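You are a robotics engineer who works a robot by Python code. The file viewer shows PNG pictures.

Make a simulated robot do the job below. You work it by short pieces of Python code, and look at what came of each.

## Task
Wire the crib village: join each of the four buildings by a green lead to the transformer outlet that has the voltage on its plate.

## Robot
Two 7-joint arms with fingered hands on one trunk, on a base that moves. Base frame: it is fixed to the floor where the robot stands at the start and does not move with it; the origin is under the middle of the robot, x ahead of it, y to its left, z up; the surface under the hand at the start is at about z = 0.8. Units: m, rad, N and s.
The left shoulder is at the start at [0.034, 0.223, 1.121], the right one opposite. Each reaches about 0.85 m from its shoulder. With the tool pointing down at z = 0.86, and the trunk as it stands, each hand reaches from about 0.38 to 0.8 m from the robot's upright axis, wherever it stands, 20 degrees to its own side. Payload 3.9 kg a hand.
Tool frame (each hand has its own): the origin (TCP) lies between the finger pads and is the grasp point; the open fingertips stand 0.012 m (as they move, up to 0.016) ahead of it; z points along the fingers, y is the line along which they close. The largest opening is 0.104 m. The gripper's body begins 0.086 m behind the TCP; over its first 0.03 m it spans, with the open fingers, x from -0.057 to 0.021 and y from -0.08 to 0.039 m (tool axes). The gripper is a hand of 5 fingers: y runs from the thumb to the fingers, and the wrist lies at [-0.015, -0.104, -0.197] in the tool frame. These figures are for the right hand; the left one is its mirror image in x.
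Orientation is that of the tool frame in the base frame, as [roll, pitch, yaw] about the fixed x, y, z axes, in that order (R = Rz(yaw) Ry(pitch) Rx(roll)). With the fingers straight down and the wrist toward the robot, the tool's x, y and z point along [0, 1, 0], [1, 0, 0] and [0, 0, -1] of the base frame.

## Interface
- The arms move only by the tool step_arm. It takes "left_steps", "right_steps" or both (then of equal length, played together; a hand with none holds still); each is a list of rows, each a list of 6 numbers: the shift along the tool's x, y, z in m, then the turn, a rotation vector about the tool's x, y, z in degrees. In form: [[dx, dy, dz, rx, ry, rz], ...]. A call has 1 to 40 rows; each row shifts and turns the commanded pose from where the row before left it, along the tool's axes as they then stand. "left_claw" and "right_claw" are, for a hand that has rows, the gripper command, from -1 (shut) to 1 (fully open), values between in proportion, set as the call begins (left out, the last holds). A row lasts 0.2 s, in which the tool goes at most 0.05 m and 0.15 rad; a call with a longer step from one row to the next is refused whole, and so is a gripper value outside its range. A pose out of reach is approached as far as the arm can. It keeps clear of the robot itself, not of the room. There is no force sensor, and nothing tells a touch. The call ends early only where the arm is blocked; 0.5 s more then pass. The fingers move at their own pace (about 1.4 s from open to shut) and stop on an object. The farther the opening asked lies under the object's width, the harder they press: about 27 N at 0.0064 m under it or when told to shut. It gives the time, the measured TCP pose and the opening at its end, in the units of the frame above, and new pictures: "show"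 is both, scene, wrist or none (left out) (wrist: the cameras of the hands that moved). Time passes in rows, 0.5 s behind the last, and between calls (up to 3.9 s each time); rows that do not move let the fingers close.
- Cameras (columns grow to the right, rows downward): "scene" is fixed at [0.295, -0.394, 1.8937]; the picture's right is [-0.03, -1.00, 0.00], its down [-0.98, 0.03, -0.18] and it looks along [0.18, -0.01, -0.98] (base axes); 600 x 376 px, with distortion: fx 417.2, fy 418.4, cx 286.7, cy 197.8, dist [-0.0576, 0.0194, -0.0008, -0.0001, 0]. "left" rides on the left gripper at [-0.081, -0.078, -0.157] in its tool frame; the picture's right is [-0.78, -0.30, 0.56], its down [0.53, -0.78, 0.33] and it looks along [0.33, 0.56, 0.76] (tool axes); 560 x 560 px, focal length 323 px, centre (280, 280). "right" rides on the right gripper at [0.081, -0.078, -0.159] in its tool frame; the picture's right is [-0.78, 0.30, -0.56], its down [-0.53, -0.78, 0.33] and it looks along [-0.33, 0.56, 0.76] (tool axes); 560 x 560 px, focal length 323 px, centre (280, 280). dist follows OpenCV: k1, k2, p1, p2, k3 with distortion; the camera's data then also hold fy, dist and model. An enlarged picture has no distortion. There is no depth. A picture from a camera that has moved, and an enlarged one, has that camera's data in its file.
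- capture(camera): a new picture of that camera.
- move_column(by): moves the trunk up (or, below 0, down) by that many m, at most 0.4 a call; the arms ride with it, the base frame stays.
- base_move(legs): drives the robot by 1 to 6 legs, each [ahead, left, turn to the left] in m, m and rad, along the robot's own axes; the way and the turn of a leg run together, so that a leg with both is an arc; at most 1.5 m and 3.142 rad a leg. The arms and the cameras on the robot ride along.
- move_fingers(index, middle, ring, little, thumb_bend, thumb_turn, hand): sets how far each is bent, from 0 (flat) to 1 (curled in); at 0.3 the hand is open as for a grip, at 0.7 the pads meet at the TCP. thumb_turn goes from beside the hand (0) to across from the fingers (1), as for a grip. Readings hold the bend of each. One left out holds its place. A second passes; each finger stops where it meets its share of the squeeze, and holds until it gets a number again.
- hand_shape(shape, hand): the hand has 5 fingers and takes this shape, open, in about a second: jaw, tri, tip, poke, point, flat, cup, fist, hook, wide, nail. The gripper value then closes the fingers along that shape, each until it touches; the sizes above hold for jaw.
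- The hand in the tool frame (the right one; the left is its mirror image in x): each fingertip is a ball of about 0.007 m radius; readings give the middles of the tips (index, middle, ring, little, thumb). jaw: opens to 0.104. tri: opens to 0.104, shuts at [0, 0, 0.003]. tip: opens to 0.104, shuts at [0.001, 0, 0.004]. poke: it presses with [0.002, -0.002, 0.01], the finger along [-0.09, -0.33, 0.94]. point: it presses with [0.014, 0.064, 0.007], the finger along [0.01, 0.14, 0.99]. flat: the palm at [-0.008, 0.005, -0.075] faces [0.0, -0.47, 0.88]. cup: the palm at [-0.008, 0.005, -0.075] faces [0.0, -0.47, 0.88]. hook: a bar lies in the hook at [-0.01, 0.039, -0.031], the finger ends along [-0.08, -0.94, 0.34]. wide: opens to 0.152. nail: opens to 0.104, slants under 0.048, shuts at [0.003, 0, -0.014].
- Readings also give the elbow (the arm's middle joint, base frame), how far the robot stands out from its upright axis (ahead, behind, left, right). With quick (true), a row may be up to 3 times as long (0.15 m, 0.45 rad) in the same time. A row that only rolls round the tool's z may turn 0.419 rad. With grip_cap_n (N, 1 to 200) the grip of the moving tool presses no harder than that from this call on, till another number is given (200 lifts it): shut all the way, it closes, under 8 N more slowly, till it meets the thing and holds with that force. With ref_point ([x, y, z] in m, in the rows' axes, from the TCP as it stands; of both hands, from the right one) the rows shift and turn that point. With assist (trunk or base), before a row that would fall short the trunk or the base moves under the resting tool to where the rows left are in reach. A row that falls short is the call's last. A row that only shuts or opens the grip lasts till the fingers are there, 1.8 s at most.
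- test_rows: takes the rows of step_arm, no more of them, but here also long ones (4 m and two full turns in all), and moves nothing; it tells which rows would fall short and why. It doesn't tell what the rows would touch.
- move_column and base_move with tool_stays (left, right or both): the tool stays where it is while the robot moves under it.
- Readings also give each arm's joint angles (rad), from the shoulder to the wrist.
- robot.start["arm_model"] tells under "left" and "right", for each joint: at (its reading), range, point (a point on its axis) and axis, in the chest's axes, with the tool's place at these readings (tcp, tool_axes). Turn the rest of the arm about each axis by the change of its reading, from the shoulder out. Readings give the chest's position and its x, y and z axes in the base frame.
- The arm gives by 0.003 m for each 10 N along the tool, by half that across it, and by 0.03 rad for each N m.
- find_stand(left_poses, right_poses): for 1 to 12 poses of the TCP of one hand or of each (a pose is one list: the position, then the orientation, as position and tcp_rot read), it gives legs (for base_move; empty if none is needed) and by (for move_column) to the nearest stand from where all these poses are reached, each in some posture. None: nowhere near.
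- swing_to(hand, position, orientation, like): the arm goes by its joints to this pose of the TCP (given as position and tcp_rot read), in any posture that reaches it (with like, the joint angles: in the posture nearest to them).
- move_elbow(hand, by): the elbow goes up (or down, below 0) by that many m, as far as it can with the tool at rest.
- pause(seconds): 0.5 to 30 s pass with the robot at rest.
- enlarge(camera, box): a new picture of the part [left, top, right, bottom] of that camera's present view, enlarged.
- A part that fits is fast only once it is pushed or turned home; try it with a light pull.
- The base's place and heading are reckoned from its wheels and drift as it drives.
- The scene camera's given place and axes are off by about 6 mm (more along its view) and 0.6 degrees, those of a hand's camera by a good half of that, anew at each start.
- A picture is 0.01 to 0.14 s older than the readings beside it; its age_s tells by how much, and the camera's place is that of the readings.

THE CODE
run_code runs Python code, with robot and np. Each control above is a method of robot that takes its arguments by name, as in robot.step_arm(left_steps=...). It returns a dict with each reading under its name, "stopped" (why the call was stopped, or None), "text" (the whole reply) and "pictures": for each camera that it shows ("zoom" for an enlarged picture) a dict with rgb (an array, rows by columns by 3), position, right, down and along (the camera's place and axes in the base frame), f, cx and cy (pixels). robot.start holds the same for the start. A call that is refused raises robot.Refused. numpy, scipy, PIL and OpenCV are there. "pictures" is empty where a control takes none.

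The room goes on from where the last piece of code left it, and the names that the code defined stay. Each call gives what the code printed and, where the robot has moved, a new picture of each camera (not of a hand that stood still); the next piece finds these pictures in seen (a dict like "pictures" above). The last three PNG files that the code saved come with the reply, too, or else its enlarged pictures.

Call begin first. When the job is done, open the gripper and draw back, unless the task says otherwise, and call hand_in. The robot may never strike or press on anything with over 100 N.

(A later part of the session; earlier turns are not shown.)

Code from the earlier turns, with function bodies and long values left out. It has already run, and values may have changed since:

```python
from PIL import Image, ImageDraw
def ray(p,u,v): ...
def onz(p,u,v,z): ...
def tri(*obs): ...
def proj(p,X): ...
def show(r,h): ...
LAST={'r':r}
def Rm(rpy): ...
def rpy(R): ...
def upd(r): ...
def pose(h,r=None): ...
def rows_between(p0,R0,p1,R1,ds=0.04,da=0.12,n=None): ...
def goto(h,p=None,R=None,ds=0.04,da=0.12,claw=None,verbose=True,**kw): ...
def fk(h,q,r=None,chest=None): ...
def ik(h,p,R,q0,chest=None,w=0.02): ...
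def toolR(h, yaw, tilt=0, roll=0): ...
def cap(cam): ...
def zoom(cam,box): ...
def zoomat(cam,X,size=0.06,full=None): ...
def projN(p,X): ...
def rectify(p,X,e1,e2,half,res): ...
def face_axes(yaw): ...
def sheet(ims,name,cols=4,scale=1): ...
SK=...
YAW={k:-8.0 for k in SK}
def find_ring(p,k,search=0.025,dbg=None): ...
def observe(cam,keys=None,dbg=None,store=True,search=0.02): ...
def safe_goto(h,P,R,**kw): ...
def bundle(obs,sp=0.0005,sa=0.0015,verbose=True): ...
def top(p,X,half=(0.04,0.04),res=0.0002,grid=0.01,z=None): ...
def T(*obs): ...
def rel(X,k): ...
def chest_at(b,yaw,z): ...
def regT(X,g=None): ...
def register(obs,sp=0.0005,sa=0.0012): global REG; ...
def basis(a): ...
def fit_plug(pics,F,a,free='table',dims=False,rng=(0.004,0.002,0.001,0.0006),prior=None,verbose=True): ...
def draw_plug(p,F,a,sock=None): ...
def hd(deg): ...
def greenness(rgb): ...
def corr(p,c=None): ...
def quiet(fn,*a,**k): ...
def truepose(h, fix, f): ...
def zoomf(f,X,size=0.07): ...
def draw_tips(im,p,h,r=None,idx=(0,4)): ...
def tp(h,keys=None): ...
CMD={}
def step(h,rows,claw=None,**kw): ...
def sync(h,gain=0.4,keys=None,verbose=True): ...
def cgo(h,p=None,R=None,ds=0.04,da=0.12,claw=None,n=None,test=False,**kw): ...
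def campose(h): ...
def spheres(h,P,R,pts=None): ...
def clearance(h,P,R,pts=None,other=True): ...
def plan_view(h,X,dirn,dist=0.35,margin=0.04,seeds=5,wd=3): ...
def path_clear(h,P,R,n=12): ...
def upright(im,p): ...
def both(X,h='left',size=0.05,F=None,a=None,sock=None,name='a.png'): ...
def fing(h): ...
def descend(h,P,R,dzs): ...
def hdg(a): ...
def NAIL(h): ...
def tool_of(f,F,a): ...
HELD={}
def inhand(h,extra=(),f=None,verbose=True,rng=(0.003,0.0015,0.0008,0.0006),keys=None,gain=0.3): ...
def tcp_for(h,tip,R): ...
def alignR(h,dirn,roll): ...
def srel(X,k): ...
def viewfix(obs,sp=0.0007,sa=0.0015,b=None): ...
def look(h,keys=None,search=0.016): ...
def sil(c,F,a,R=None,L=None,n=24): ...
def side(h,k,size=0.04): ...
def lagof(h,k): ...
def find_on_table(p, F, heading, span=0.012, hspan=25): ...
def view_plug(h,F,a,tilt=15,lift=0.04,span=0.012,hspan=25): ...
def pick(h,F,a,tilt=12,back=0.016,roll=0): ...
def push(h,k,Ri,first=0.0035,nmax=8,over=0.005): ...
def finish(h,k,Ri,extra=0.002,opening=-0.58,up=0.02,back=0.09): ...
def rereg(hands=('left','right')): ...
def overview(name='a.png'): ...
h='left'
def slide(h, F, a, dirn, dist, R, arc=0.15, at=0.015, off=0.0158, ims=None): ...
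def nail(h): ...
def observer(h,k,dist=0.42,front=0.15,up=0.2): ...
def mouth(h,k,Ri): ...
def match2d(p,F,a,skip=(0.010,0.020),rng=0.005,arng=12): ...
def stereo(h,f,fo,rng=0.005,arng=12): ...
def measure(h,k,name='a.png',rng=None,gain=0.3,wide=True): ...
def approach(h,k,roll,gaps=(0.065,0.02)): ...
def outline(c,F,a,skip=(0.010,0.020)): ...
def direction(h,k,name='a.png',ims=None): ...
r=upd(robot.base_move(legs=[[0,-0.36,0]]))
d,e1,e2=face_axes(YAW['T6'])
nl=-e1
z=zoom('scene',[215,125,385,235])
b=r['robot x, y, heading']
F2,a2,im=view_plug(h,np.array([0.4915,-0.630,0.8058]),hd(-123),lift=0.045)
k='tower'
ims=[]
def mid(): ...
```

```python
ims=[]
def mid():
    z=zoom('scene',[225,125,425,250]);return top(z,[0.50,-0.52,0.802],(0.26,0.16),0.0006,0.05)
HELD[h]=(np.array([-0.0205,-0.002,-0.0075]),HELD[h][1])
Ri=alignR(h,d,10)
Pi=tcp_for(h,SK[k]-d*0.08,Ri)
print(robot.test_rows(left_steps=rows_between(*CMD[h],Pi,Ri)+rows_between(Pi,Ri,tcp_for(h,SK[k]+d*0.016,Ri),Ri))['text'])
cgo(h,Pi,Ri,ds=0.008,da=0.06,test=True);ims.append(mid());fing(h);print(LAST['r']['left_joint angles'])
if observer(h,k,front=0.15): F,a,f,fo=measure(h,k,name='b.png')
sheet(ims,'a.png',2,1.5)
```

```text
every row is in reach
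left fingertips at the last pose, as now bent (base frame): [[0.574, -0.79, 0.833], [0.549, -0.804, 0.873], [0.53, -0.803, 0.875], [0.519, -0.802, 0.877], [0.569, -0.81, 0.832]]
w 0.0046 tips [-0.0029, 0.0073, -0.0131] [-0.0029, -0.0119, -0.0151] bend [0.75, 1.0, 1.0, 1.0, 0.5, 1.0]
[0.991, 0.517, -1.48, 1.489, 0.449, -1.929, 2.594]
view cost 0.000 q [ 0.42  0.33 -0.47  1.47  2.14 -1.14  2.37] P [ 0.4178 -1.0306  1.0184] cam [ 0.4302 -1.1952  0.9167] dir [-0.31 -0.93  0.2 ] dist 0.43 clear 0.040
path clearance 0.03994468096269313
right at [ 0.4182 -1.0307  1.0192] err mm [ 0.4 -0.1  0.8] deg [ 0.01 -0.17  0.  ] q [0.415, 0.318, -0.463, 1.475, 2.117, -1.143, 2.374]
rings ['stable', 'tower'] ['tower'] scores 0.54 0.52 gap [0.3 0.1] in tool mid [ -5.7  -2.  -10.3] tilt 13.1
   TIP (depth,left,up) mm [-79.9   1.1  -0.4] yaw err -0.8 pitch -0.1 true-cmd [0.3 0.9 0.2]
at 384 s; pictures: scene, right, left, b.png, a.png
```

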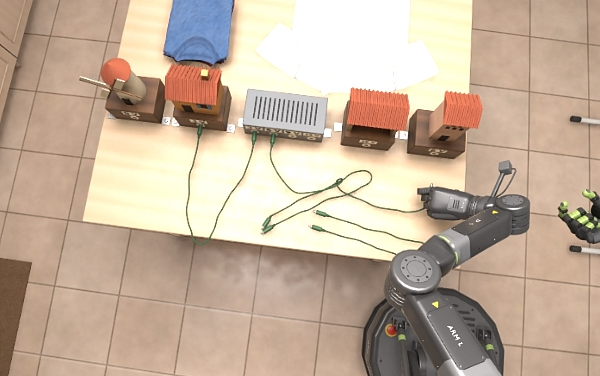

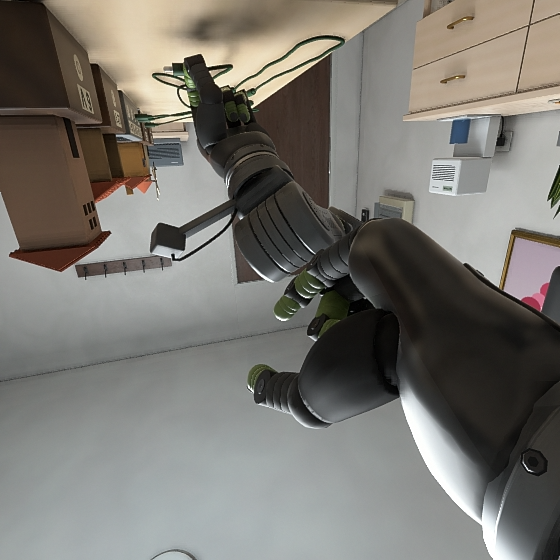

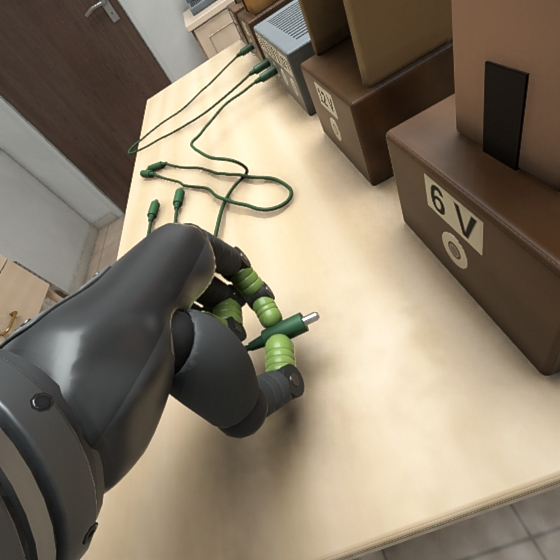

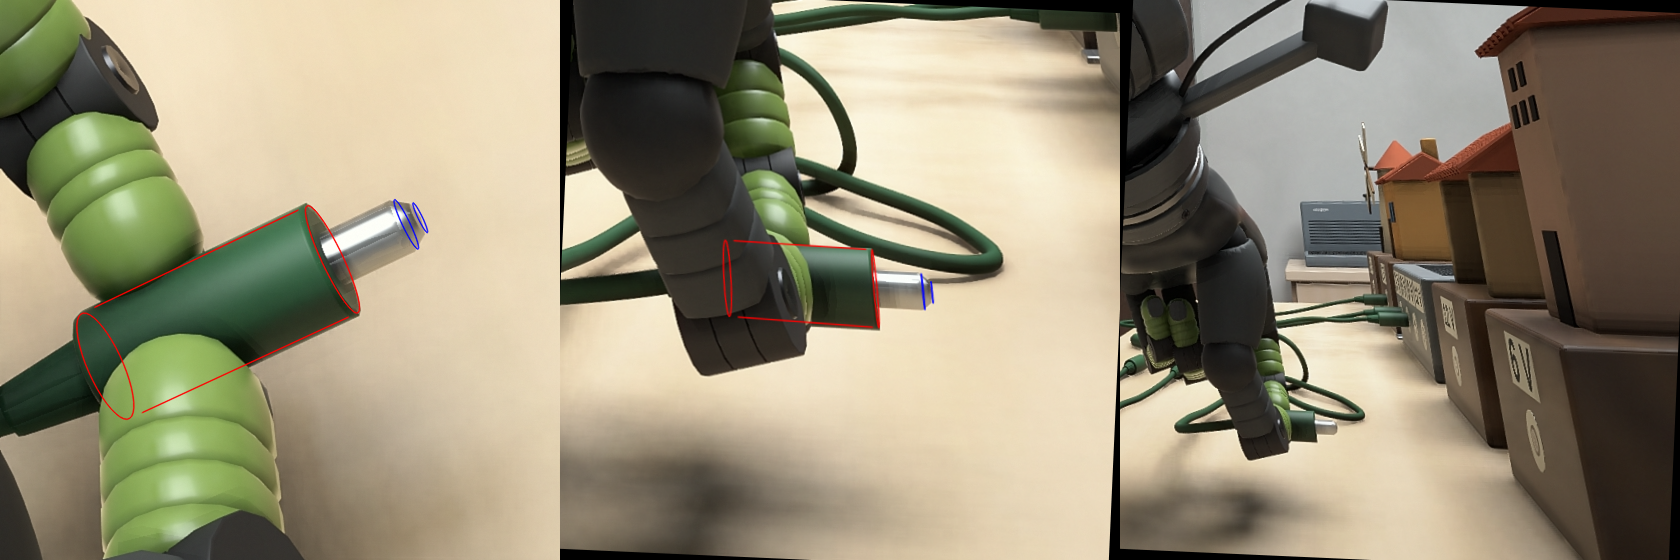

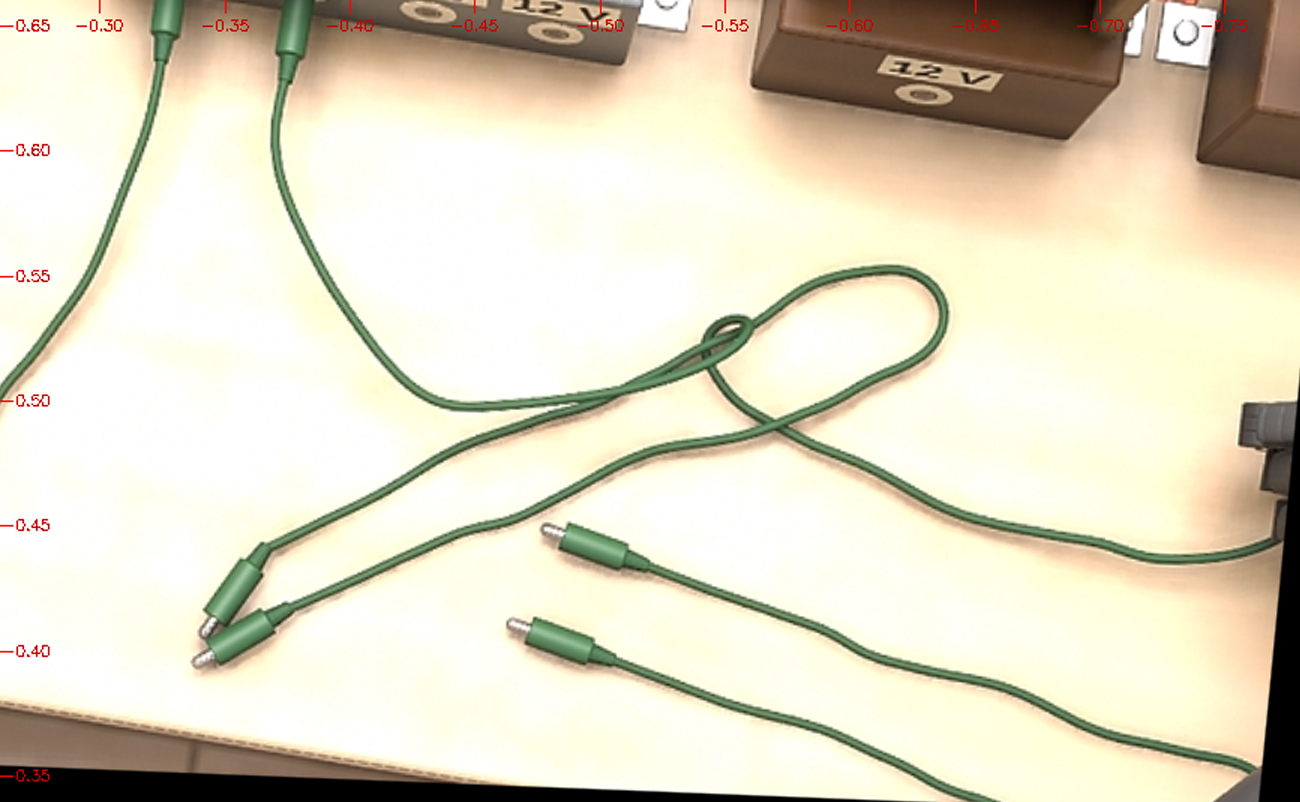

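```python
Ri=approach(h,k,10,(0.06,0.02))
e=mouth(h,k,Ri)
```

```text
rings ['tower'] ['tower'] scores 0.52 0.48 gap [0.2 0.1] in tool mid [-5.3 -2.3 -7.8] tilt 8.8
   TIP (depth,left,up) mm [-59.6   0.5   0.5] yaw err -3.6 pitch 3.5 true-cmd [0.3 1.2 1.1]
rings [] ['tower'] scores 0.58 0.49 gap [0.2 0.1] in tool mid [-7.1 -3.6 -8.7] tilt 11.9
   TIP (depth,left,up) mm [-20.   -0.    1.5] yaw err 1.8 pitch -2.7 true-cmd [-1.   0.6  1.1]
rings [] [] scores 0.61 0.42 gap [0.6 0.3] in tool mid [-6.5 -2.6 -9.2] tilt 12.1
   TIP (depth,left,up) mm [-4.1  1.8  0.8] yaw err 2.3 pitch -2.8 true-cmd [-0.2  0.6  0.2]
rings [] [] scores 0.61 0.43 gap [0.1 0. ] in tool mid [ -5.3  -2.1 -10.1] tilt 12.3
   TIP (depth,left,up) mm [-4.  -0.4  0.3] yaw err 1.6 pitch -3.0 true-cmd [ 0.8 -0.6 -0.4]
at 389 s; pictures: scene, left, b60.png, b20.png, a.png
```

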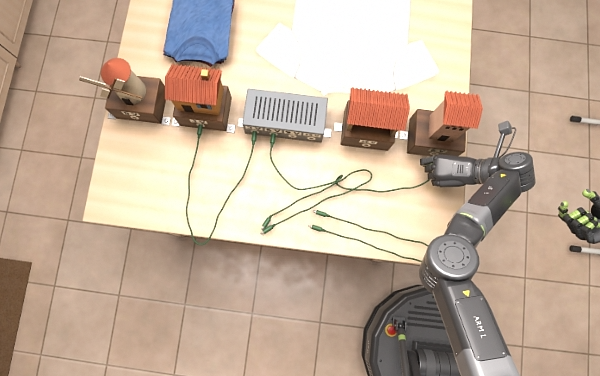

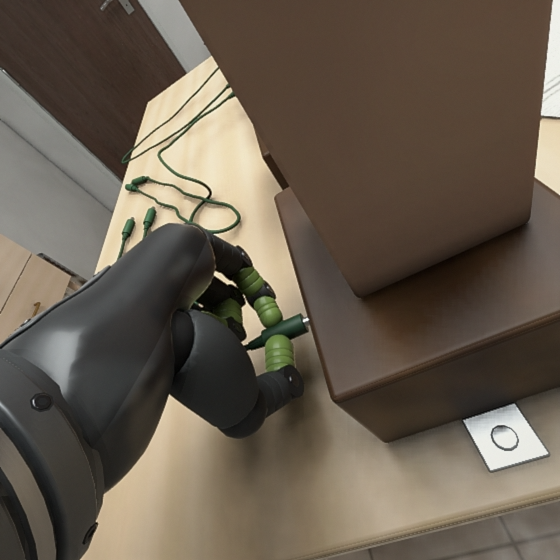

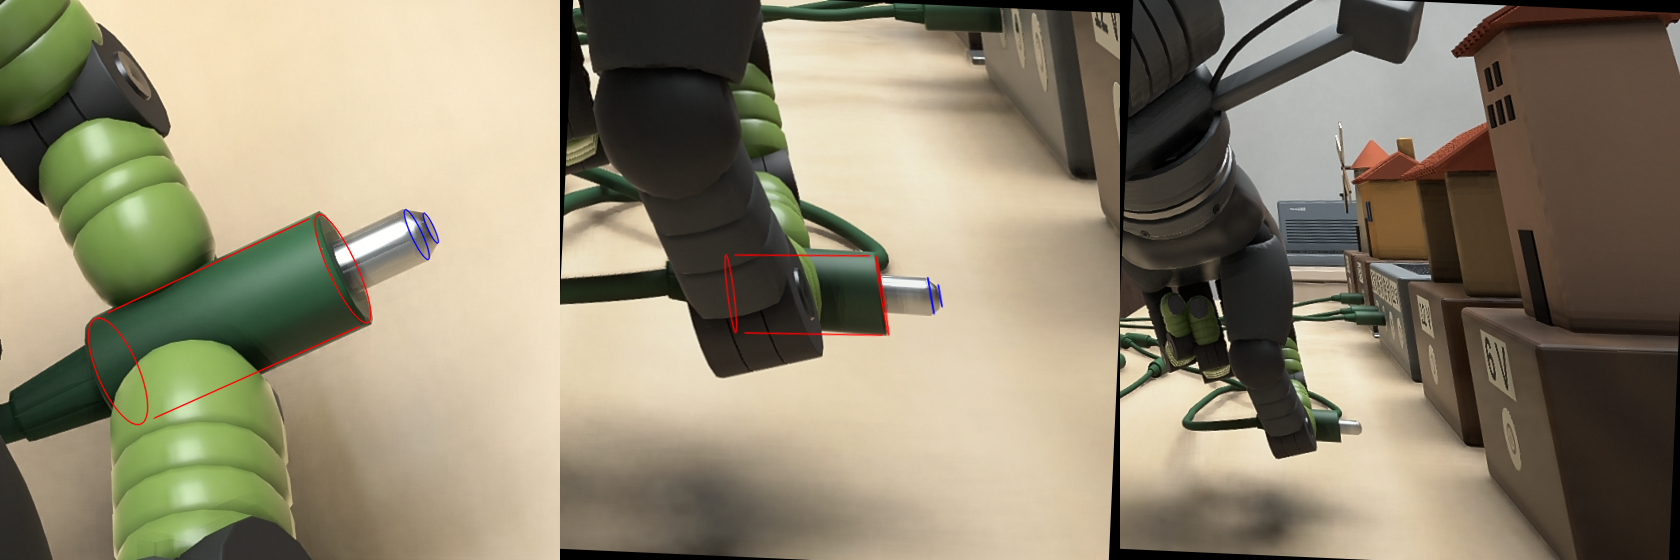

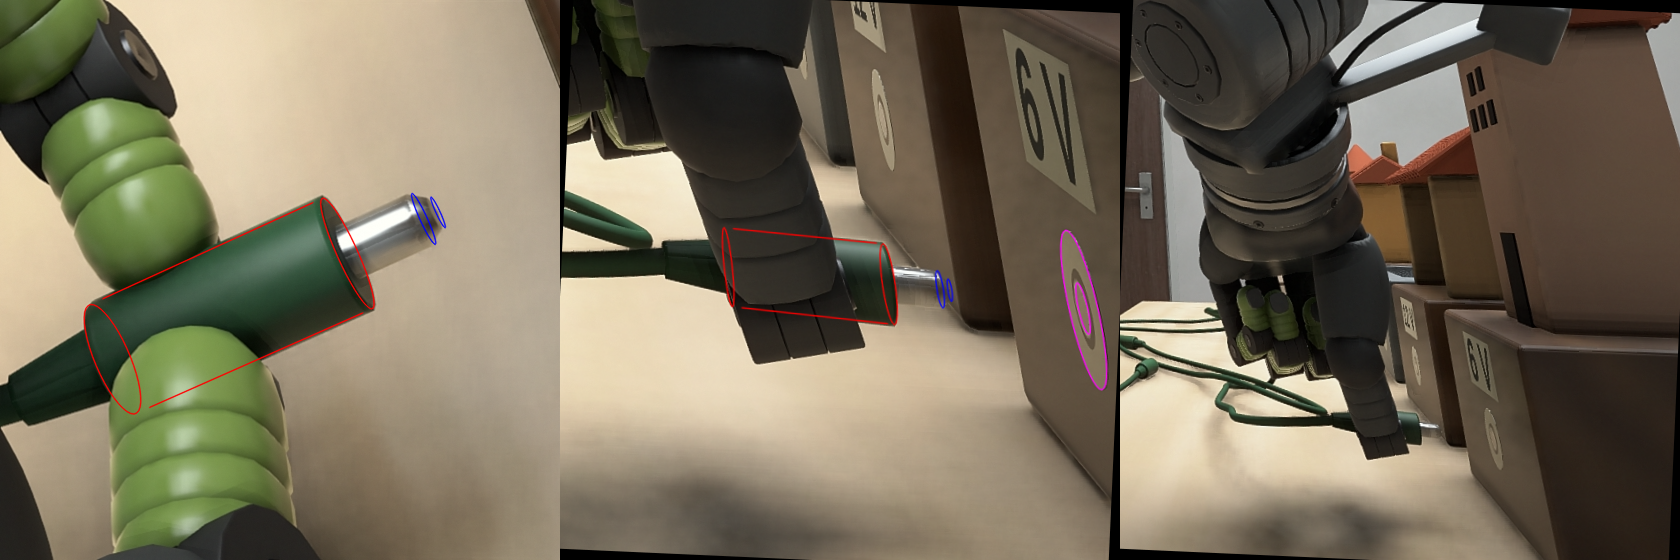

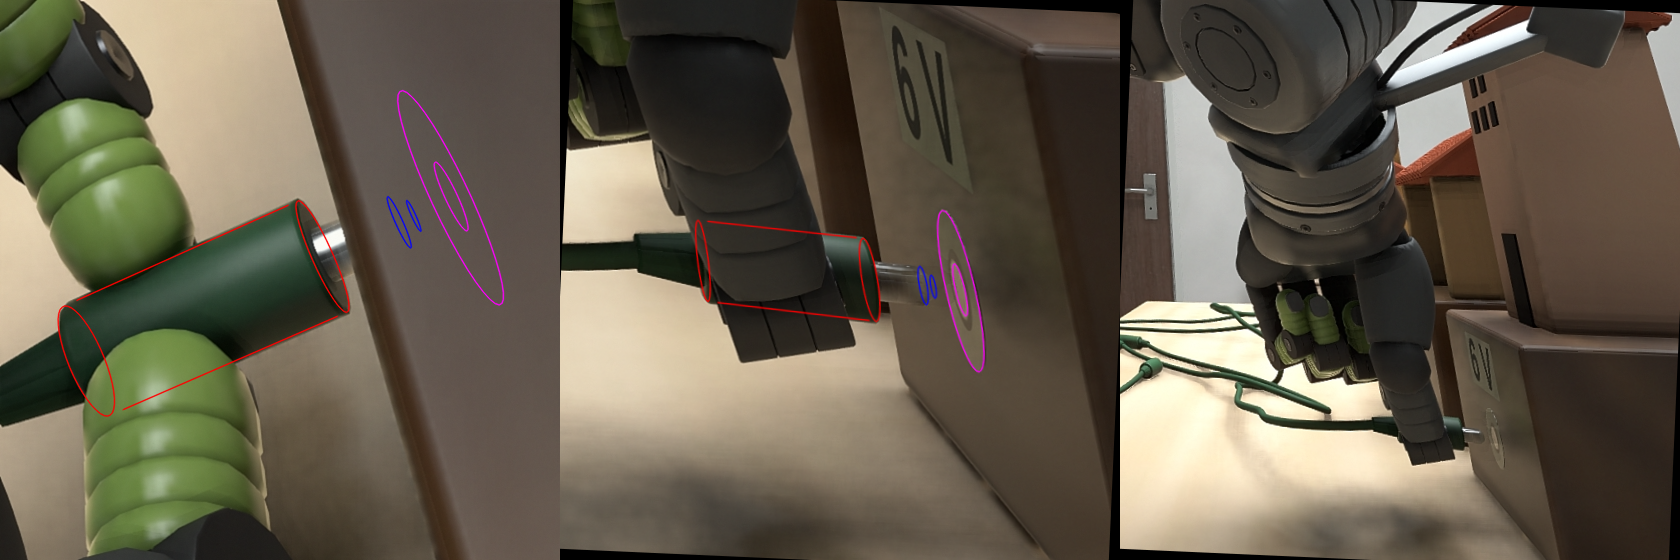

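```python
Ri=alignR(h,d,10);e=mouth(h,k,Ri)
if np.hypot(e[1],e[2])<0.0012: push(h,k,Ri,first=0.0025-e[0],over=0.0055,nmax=9)
```

```text
rings [] [] scores 0.60 0.47 gap [0.4 0.2] in tool mid [ -5.4  -1.4 -10. ] tilt 12.4
   TIP (depth,left,up) mm [-2.   0.1 -0.5] yaw err 0.1 pitch -0.0 true-cmd [ 0.5 -0.6 -0.4]
yaw err -1.2 pitch 2.6 front [-8.5 -2.   1.9] scores 0.57 0.53 true-cmd [-1.3  1.6 -1. ] inhand [-21.2  -5.6 -10.3]
yaw err 2.5 pitch 2.3 front [-7.3  0.9 -1.1] scores 0.54 0.44 true-cmd [-1.2 -0.9 -0.4] inhand [-18.8  -0.8  -5.6]
yaw err 0.7 pitch 2.2 front [-6.3  0.4 -0.9] scores 0.55 0.46 true-cmd [-3.7 -0.7 -0.8] inhand [-19.8  -2.   -5.8]
yaw err -0.5 pitch 2.5 front [-5.3  0.6 -0.8] scores 0.50 0.47 true-cmd [-2.6 -0.1 -1.7] inhand [-17.3  -2.2  -7. ]
yaw err -0.9 pitch 0.1 front [-3.3  0.3 -0.6] scores 0.54 0.46 true-cmd [-3.   0.2 -0.2] inhand [-16.9  -3.1  -5.3]
yaw err -3.3 pitch 2.2 front [-1.  -1.6  0.3] scores 0.55 0.44 true-cmd [-3.3 -0.8 -1.9] inhand [-17.5  -3.4  -7.9]
yaw err -4.0 pitch 1.8 front [-0.9 -2.   0.5] scores 0.53 0.42 true-cmd [-3.5 -0.5 -1.9] inhand [-17.3  -3.9  -8.1]
end of stroke
cmd depth of front 5.5
at 399 s; pictures: scene, left, a.png, b.png
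```

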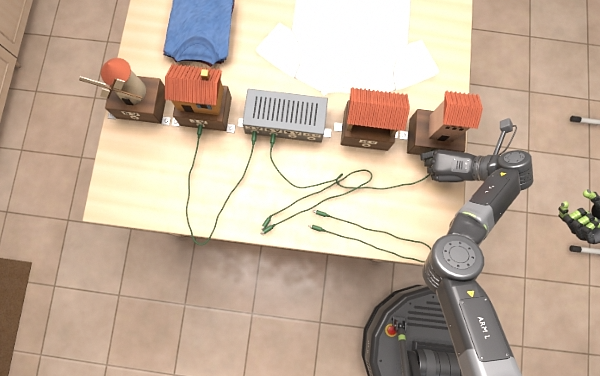

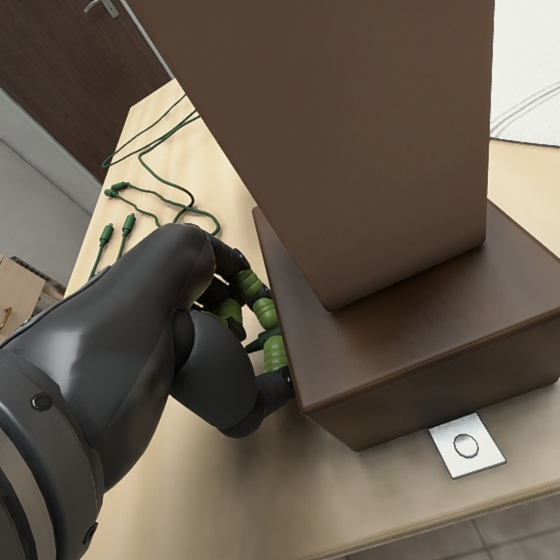

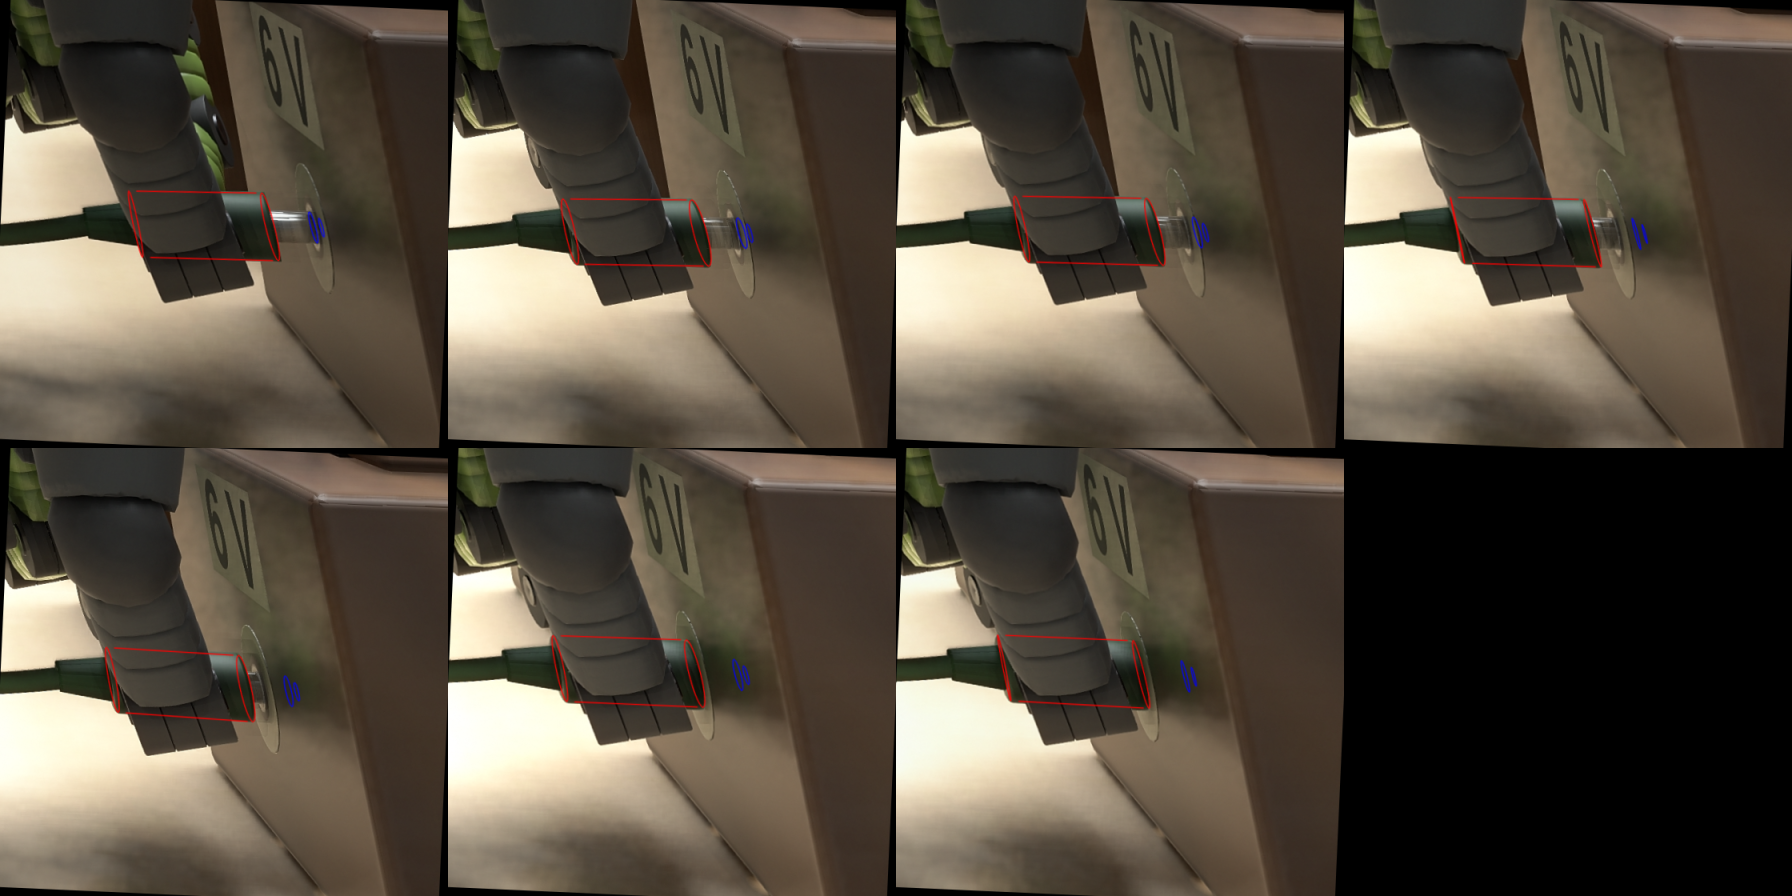

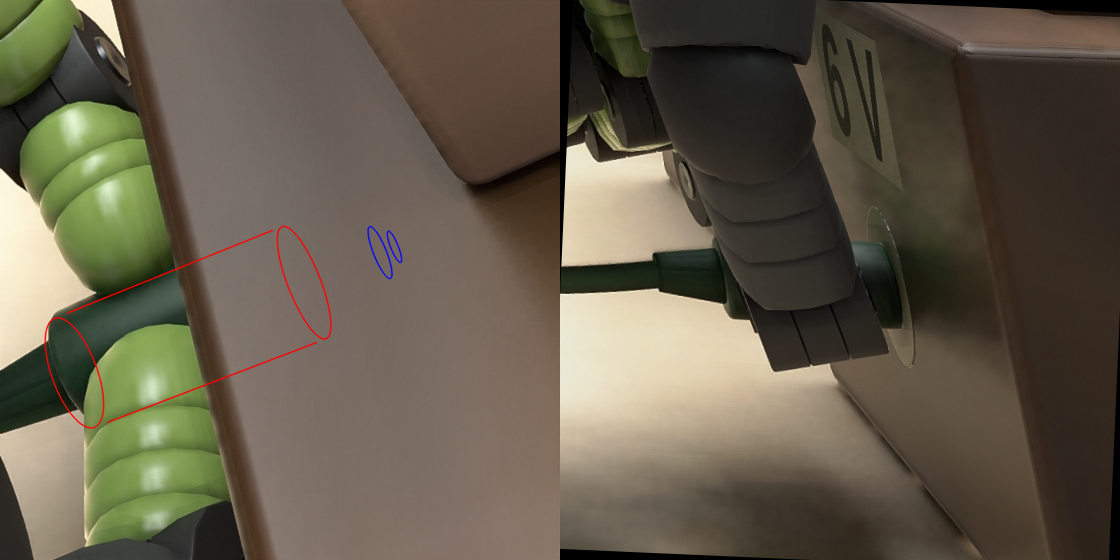

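```python
finish(h,k,Ri,extra=0.0015,opening=-0.6,up=0.03,back=0.08)
cgo('right',CMD['right'][0]-nl*0.08-d*0.08,test=True)
cgo('left',CMD['left'][0]+[0,0,0.05]-d*0.02,test=True)
z=zoom('scene',[225,125,425,250]);Image.fromarray(top(z,[0.50,-0.52,0.802],(0.26,0.16),0.0004,0.02)).save('b.png')
```

```text
[-4.9671 -0.1876 -1.3087]
[-0.4767 -0.2735 -0.7558]
pull [ 0.4217 -0.9358 -0.5563]
[-2.5947 -0.8362 -0.3554]
w 0.0213 tips [-0.0034, 0.0177, -0.0132] [-0.0019, -0.0193, -0.0151] bend [0.72, 0.93, 0.95, 0.96, 0.5, 1.0]
at 411 s; pictures: scene, right, left, a.png, b.png
```

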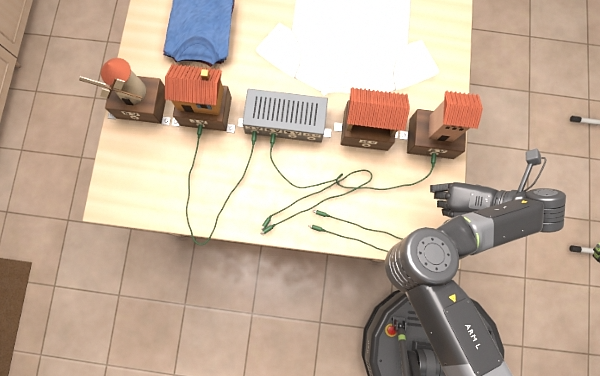

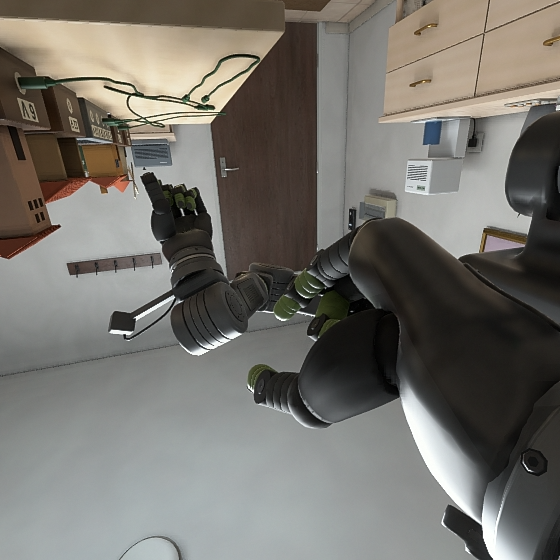

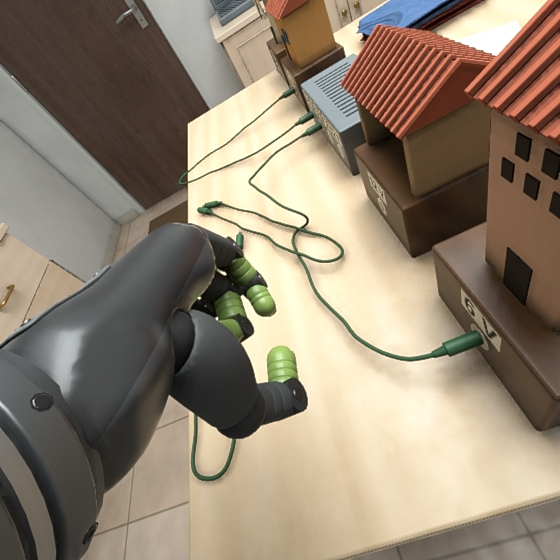

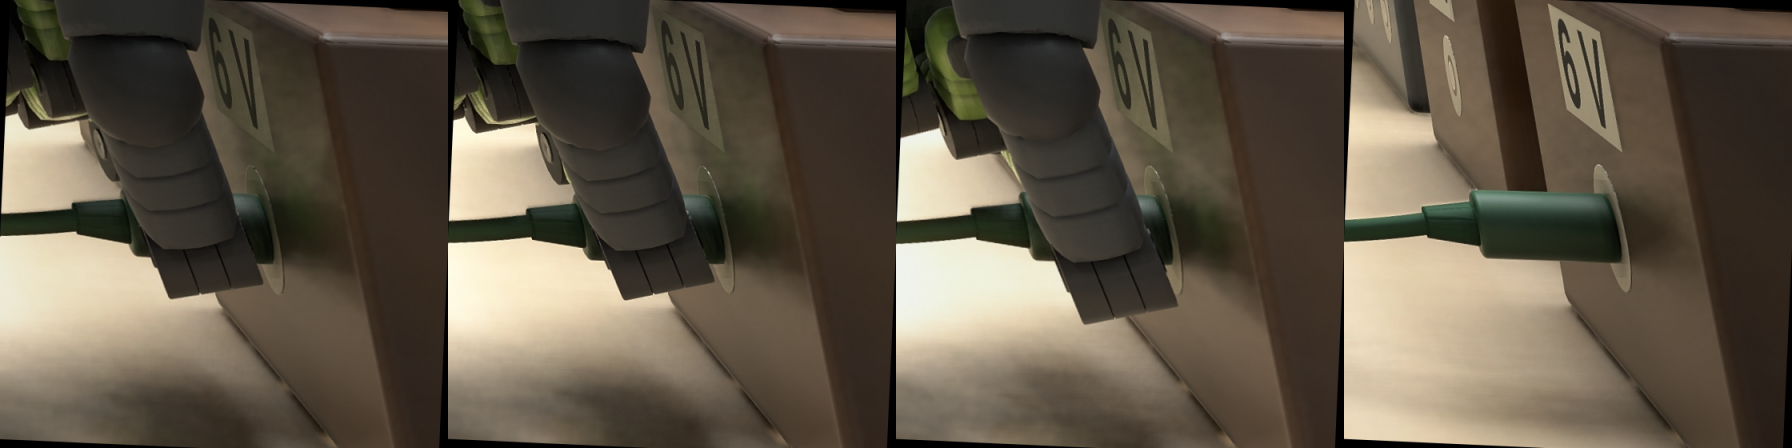

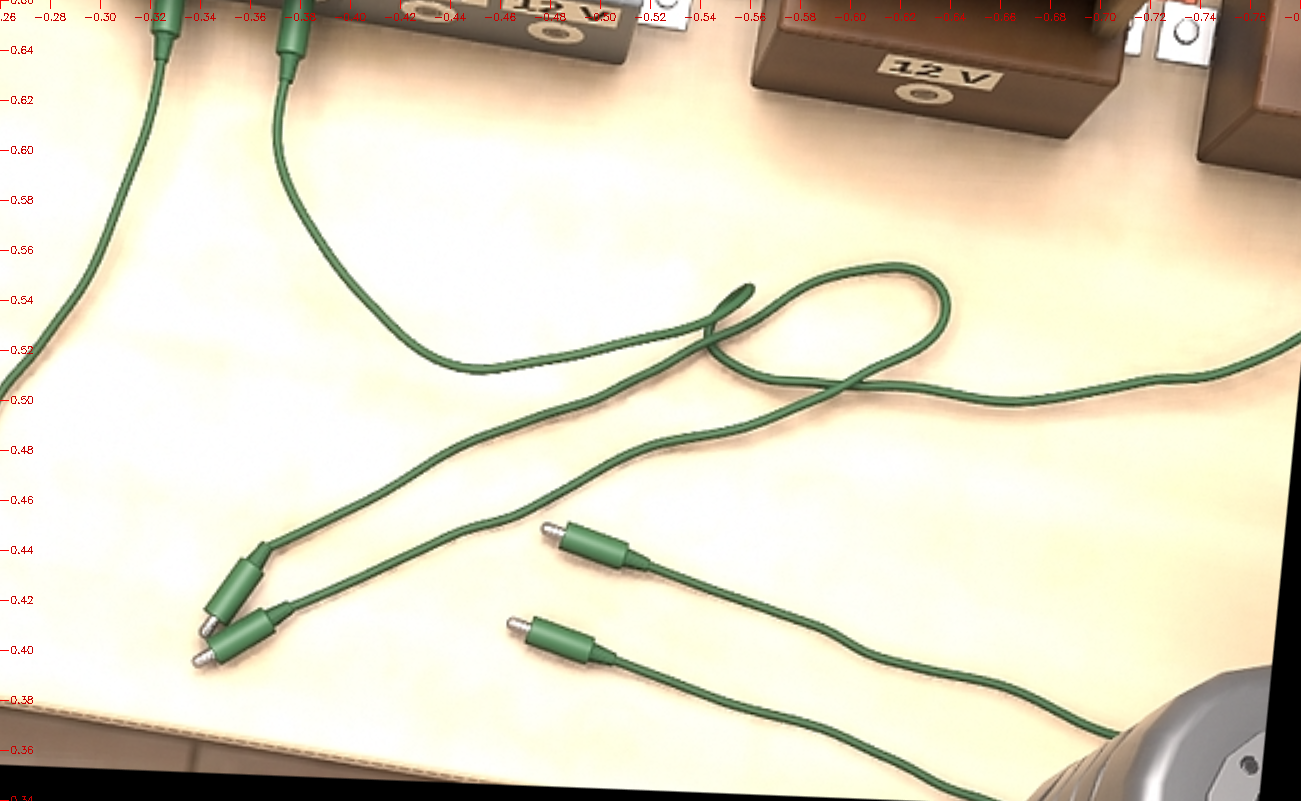

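```python
def base_pt(ahead,left,z):
    b=LAST['r']['robot x, y, heading'];return np.array([b[0],b[1],0])+hd(np.degrees(b[2]))*ahead+hd(np.degrees(b[2])+90)*left+[0,0,z]
cgo('left',base_pt(0.42,0.33,1.0),toolR('left',-80,20,10),test=True)
cgo('right',base_pt(0.38,-0.25,1.02),toolR('right',70,20,0),test=True)
print(LAST['r']['right_joint angles'],LAST['r']['left_joint angles'],LAST['r']['stands out'])
r=upd(robot.base_move(legs=[[0,0.91,0]]));print(r['stopped'],r['robot x, y, heading'])
rereg();d,e1,e2=face_axes(YAW['T6']);nl=-e1
b=r['robot x, y, heading'];print((SK['T9']-[b[0],b[1],0])@d,(SK['T9']-[b[0],b[1],0])@nl)
```

```text
[0.372, 1.243, -0.356, 2.391, 0.925, -1.244, 1.241] [1.635, 1.541, -1.902, 2.279, 0.595, -0.805, 1.593] [0.472, 0.338, 0.618, 0.608]
None [0.099, -0.0564, -0.166]
left 185 [('mill', np.float64(11.2))]
right 186 [('T9', np.float64(11.24)), ('T12', np.float64(11.21))]
REG mm/mrad [ 2.22 -0.38 -0.62] sd [0.76 0.56 2.42] cost 2.2 dof 6
0.5978632950283982 -0.26870003244781
at 425 s; pictures: scene, right, left, 1969_zoom.png, 1970_zoom.png, 1971_zoom.png
```

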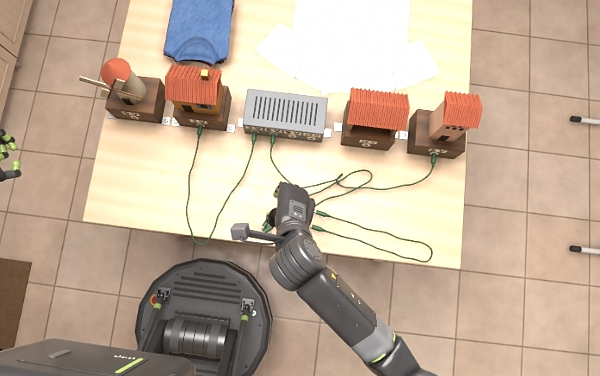

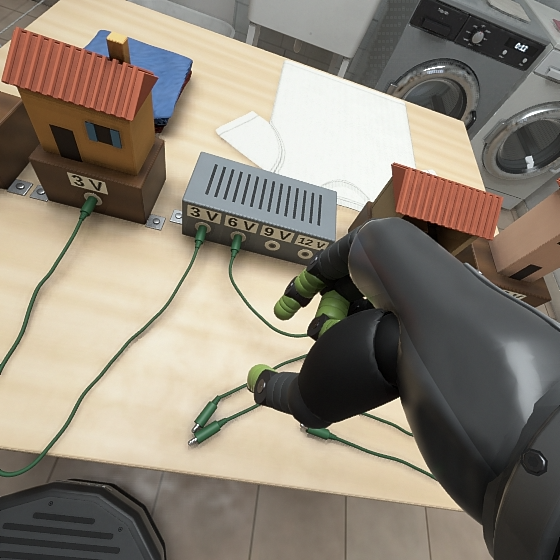

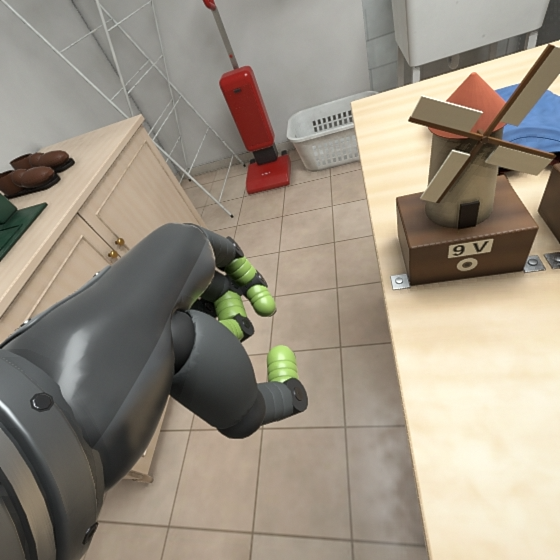

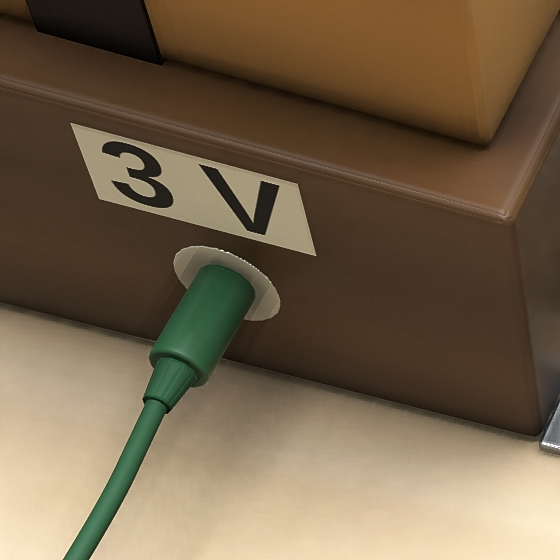

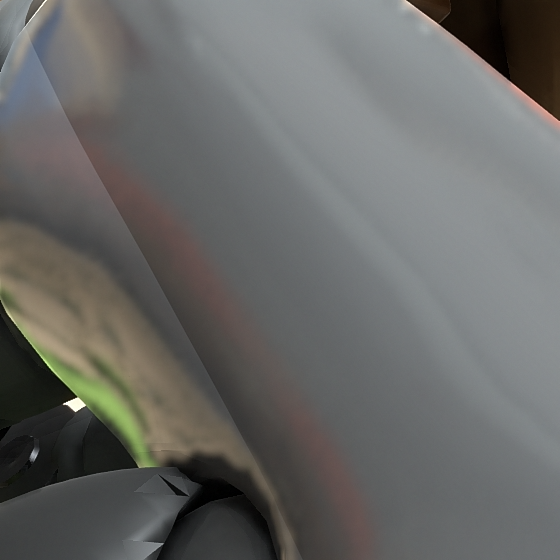

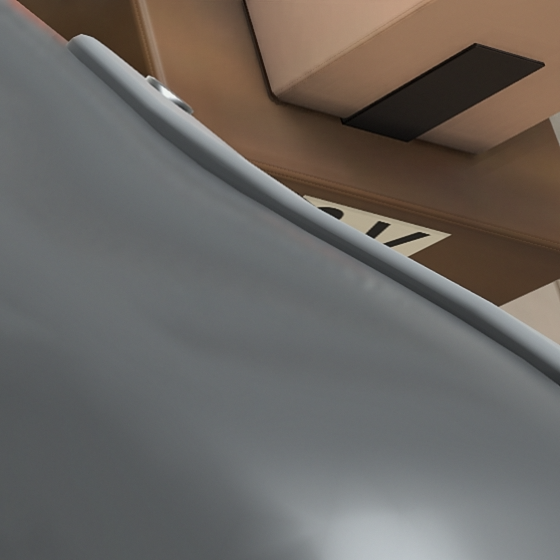

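```python
h='right'
upd(robot.hand_shape(shape='poke',hand=h));upd(robot.pause(seconds=0.7))
Rp=toolR(h,95,5,-18)
cgo(h,[0.44,-0.41,0.87],Rp,test=True);f=sync(h);print(LAST['r']['right_fingertips'],LAST['r']['right_joint angles'])
z=zoomf(f,[0.415,-0.35,0.806],0.11)
FB1,aB1=find_on_table(z,[0.412,-0.336,0.8058],148,0.008,12);FB1,aB1,s1=match2d(z,FB1,aB1,(1,1),0.002,6)
FB2,aB2=find_on_table(z,[0.397,-0.336,0.8058],118,0.008,12);FB2,aB2,s2=match2d(z,FB2,aB2,(1,1),0.002,6)
def flat(z,F,a):
    c=corr(z);A=onz(c,*projN(c,F),0.8058);B=onz(c,*projN(c,F+a*0.01),0.8058);return A,(B-A)/np.linalg.norm(B-A)
FB1,aB1=flat(z,FB1,aB1);FB2,aB2=flat(z,FB2,aB2);print(FB1,hdg(aB1),FB2,hdg(aB2),s1,s2)
sheet([draw_plug(z,FB1,aB1),draw_plug(z,FB2,aB2),top(f,[0.45,-0.32,0.802],(0.11,0.11),0.0004,0.02)],'a.png',3)
```

```text
right true [ 0.4399 -0.4088  0.8686] rings 1 true-cmd [-0.1  1.2 -1.4] [0.04 0.32 0.15]
[[0.0023, -0.0016, 0.003], [-0.0084, -0.0048, -0.0467], [-0.0251, -0.0069, -0.0552], [-0.0381, -0.0089, -0.0616], [0.0057, -0.0027, -0.0408]] [-0.087, 1.244, -0.466, 2.115, 0.302, -0.461, 0.934]
coarse score 0.82 [ 0.4122 -0.3354  0.8058] 142
coarse score 0.83 [ 0.3969 -0.3349  0.8058] 121
[ 0.4107 -0.3355  0.8058] 144.01071279052027 [ 0.397  -0.3353  0.8058] 120.98055384531744 0.6086825126767585 0.5982695713300293
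at 429 s; pictures: scene, right, a.png
```

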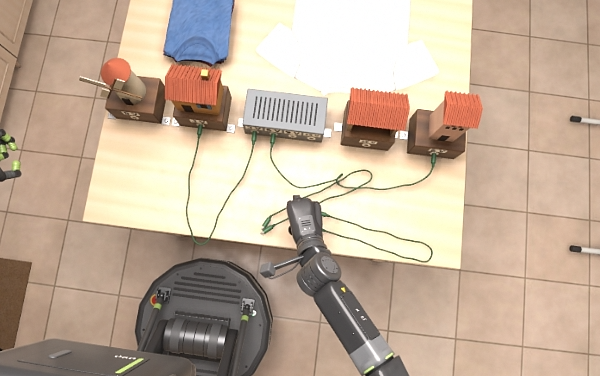

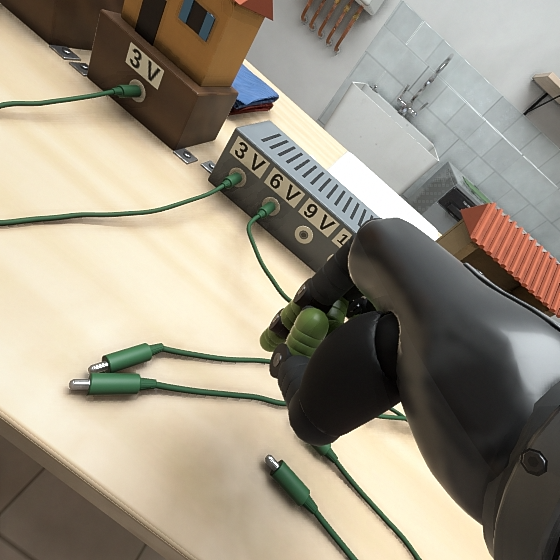

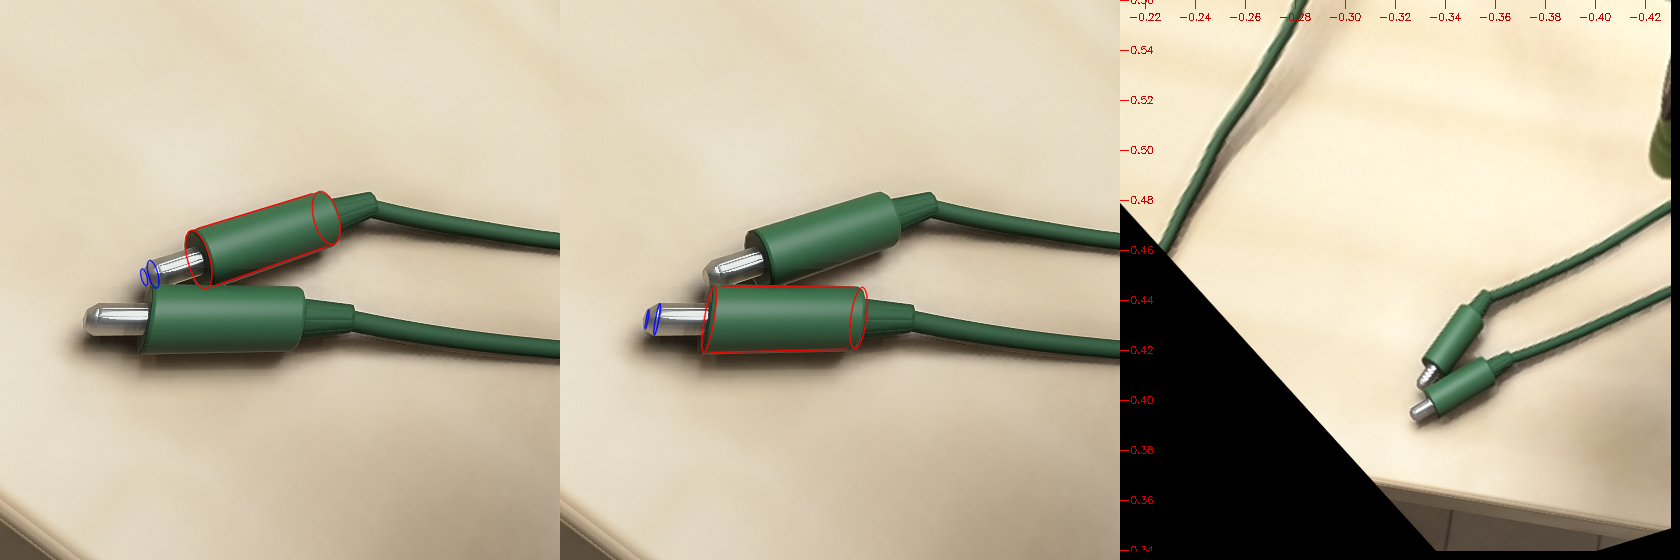

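```python
tipl=np.array([0.0025,-0.0005,0.003])
def poke_path(h,R,pts,z=0.8092,ds=0.004):
    tl=tipl*[1 if h=='right' else -1,1,1];P=[np.array([x,y,z])-R@tl for x,y in pts]
    cgo(h,P[0]+[0,0,0.03],R,test=True);sync(h)
    cgo(h,P[0]+[0,0,0.014],R,ds=0.008);sync(h,verbose=False)
    cgo(h,P[0],R,ds=0.005);sync(h,gain=0)
    rows=[];A=P[0]
    for B in P[1:]: rows+=rows_between(A,R,B,R,ds);A=B
    step(h,rows)
    cgo(h,A+[0,0,0.045],R,ds=0.01)
poke_path(h,Rp,[(0.4305,-0.368),(0.428,-0.356),(0.4255,-0.345),(0.445,-0.327),(0.468,-0.312),(0.466,-0.314)])
cgo(h,[0.46,-0.40,0.88],Rp,test=True);f=sync(h)
Image.fromarray(top(f,[0.46,-0.32,0.802],(0.11,0.11),0.0003,0.02)).save('a.png')
```

```text
right true [ 0.4299 -0.3684  0.8417] rings 0 true-cmd [-0.4  2.3 -0.3] [ 0.1  -0.21  0.21]
right true [ 0.431  -0.3705  0.812 ] rings 1 true-cmd [0.7 0.2 0. ] [-0.02 -0.15 -0.3 ]
right true [ 0.4621 -0.4023  0.8815] rings 1 true-cmd [ 2.1 -2.3  1.5] [ 0.01 -0.18 -0.33]
at 439 s; pictures: scene, right, a.png
```

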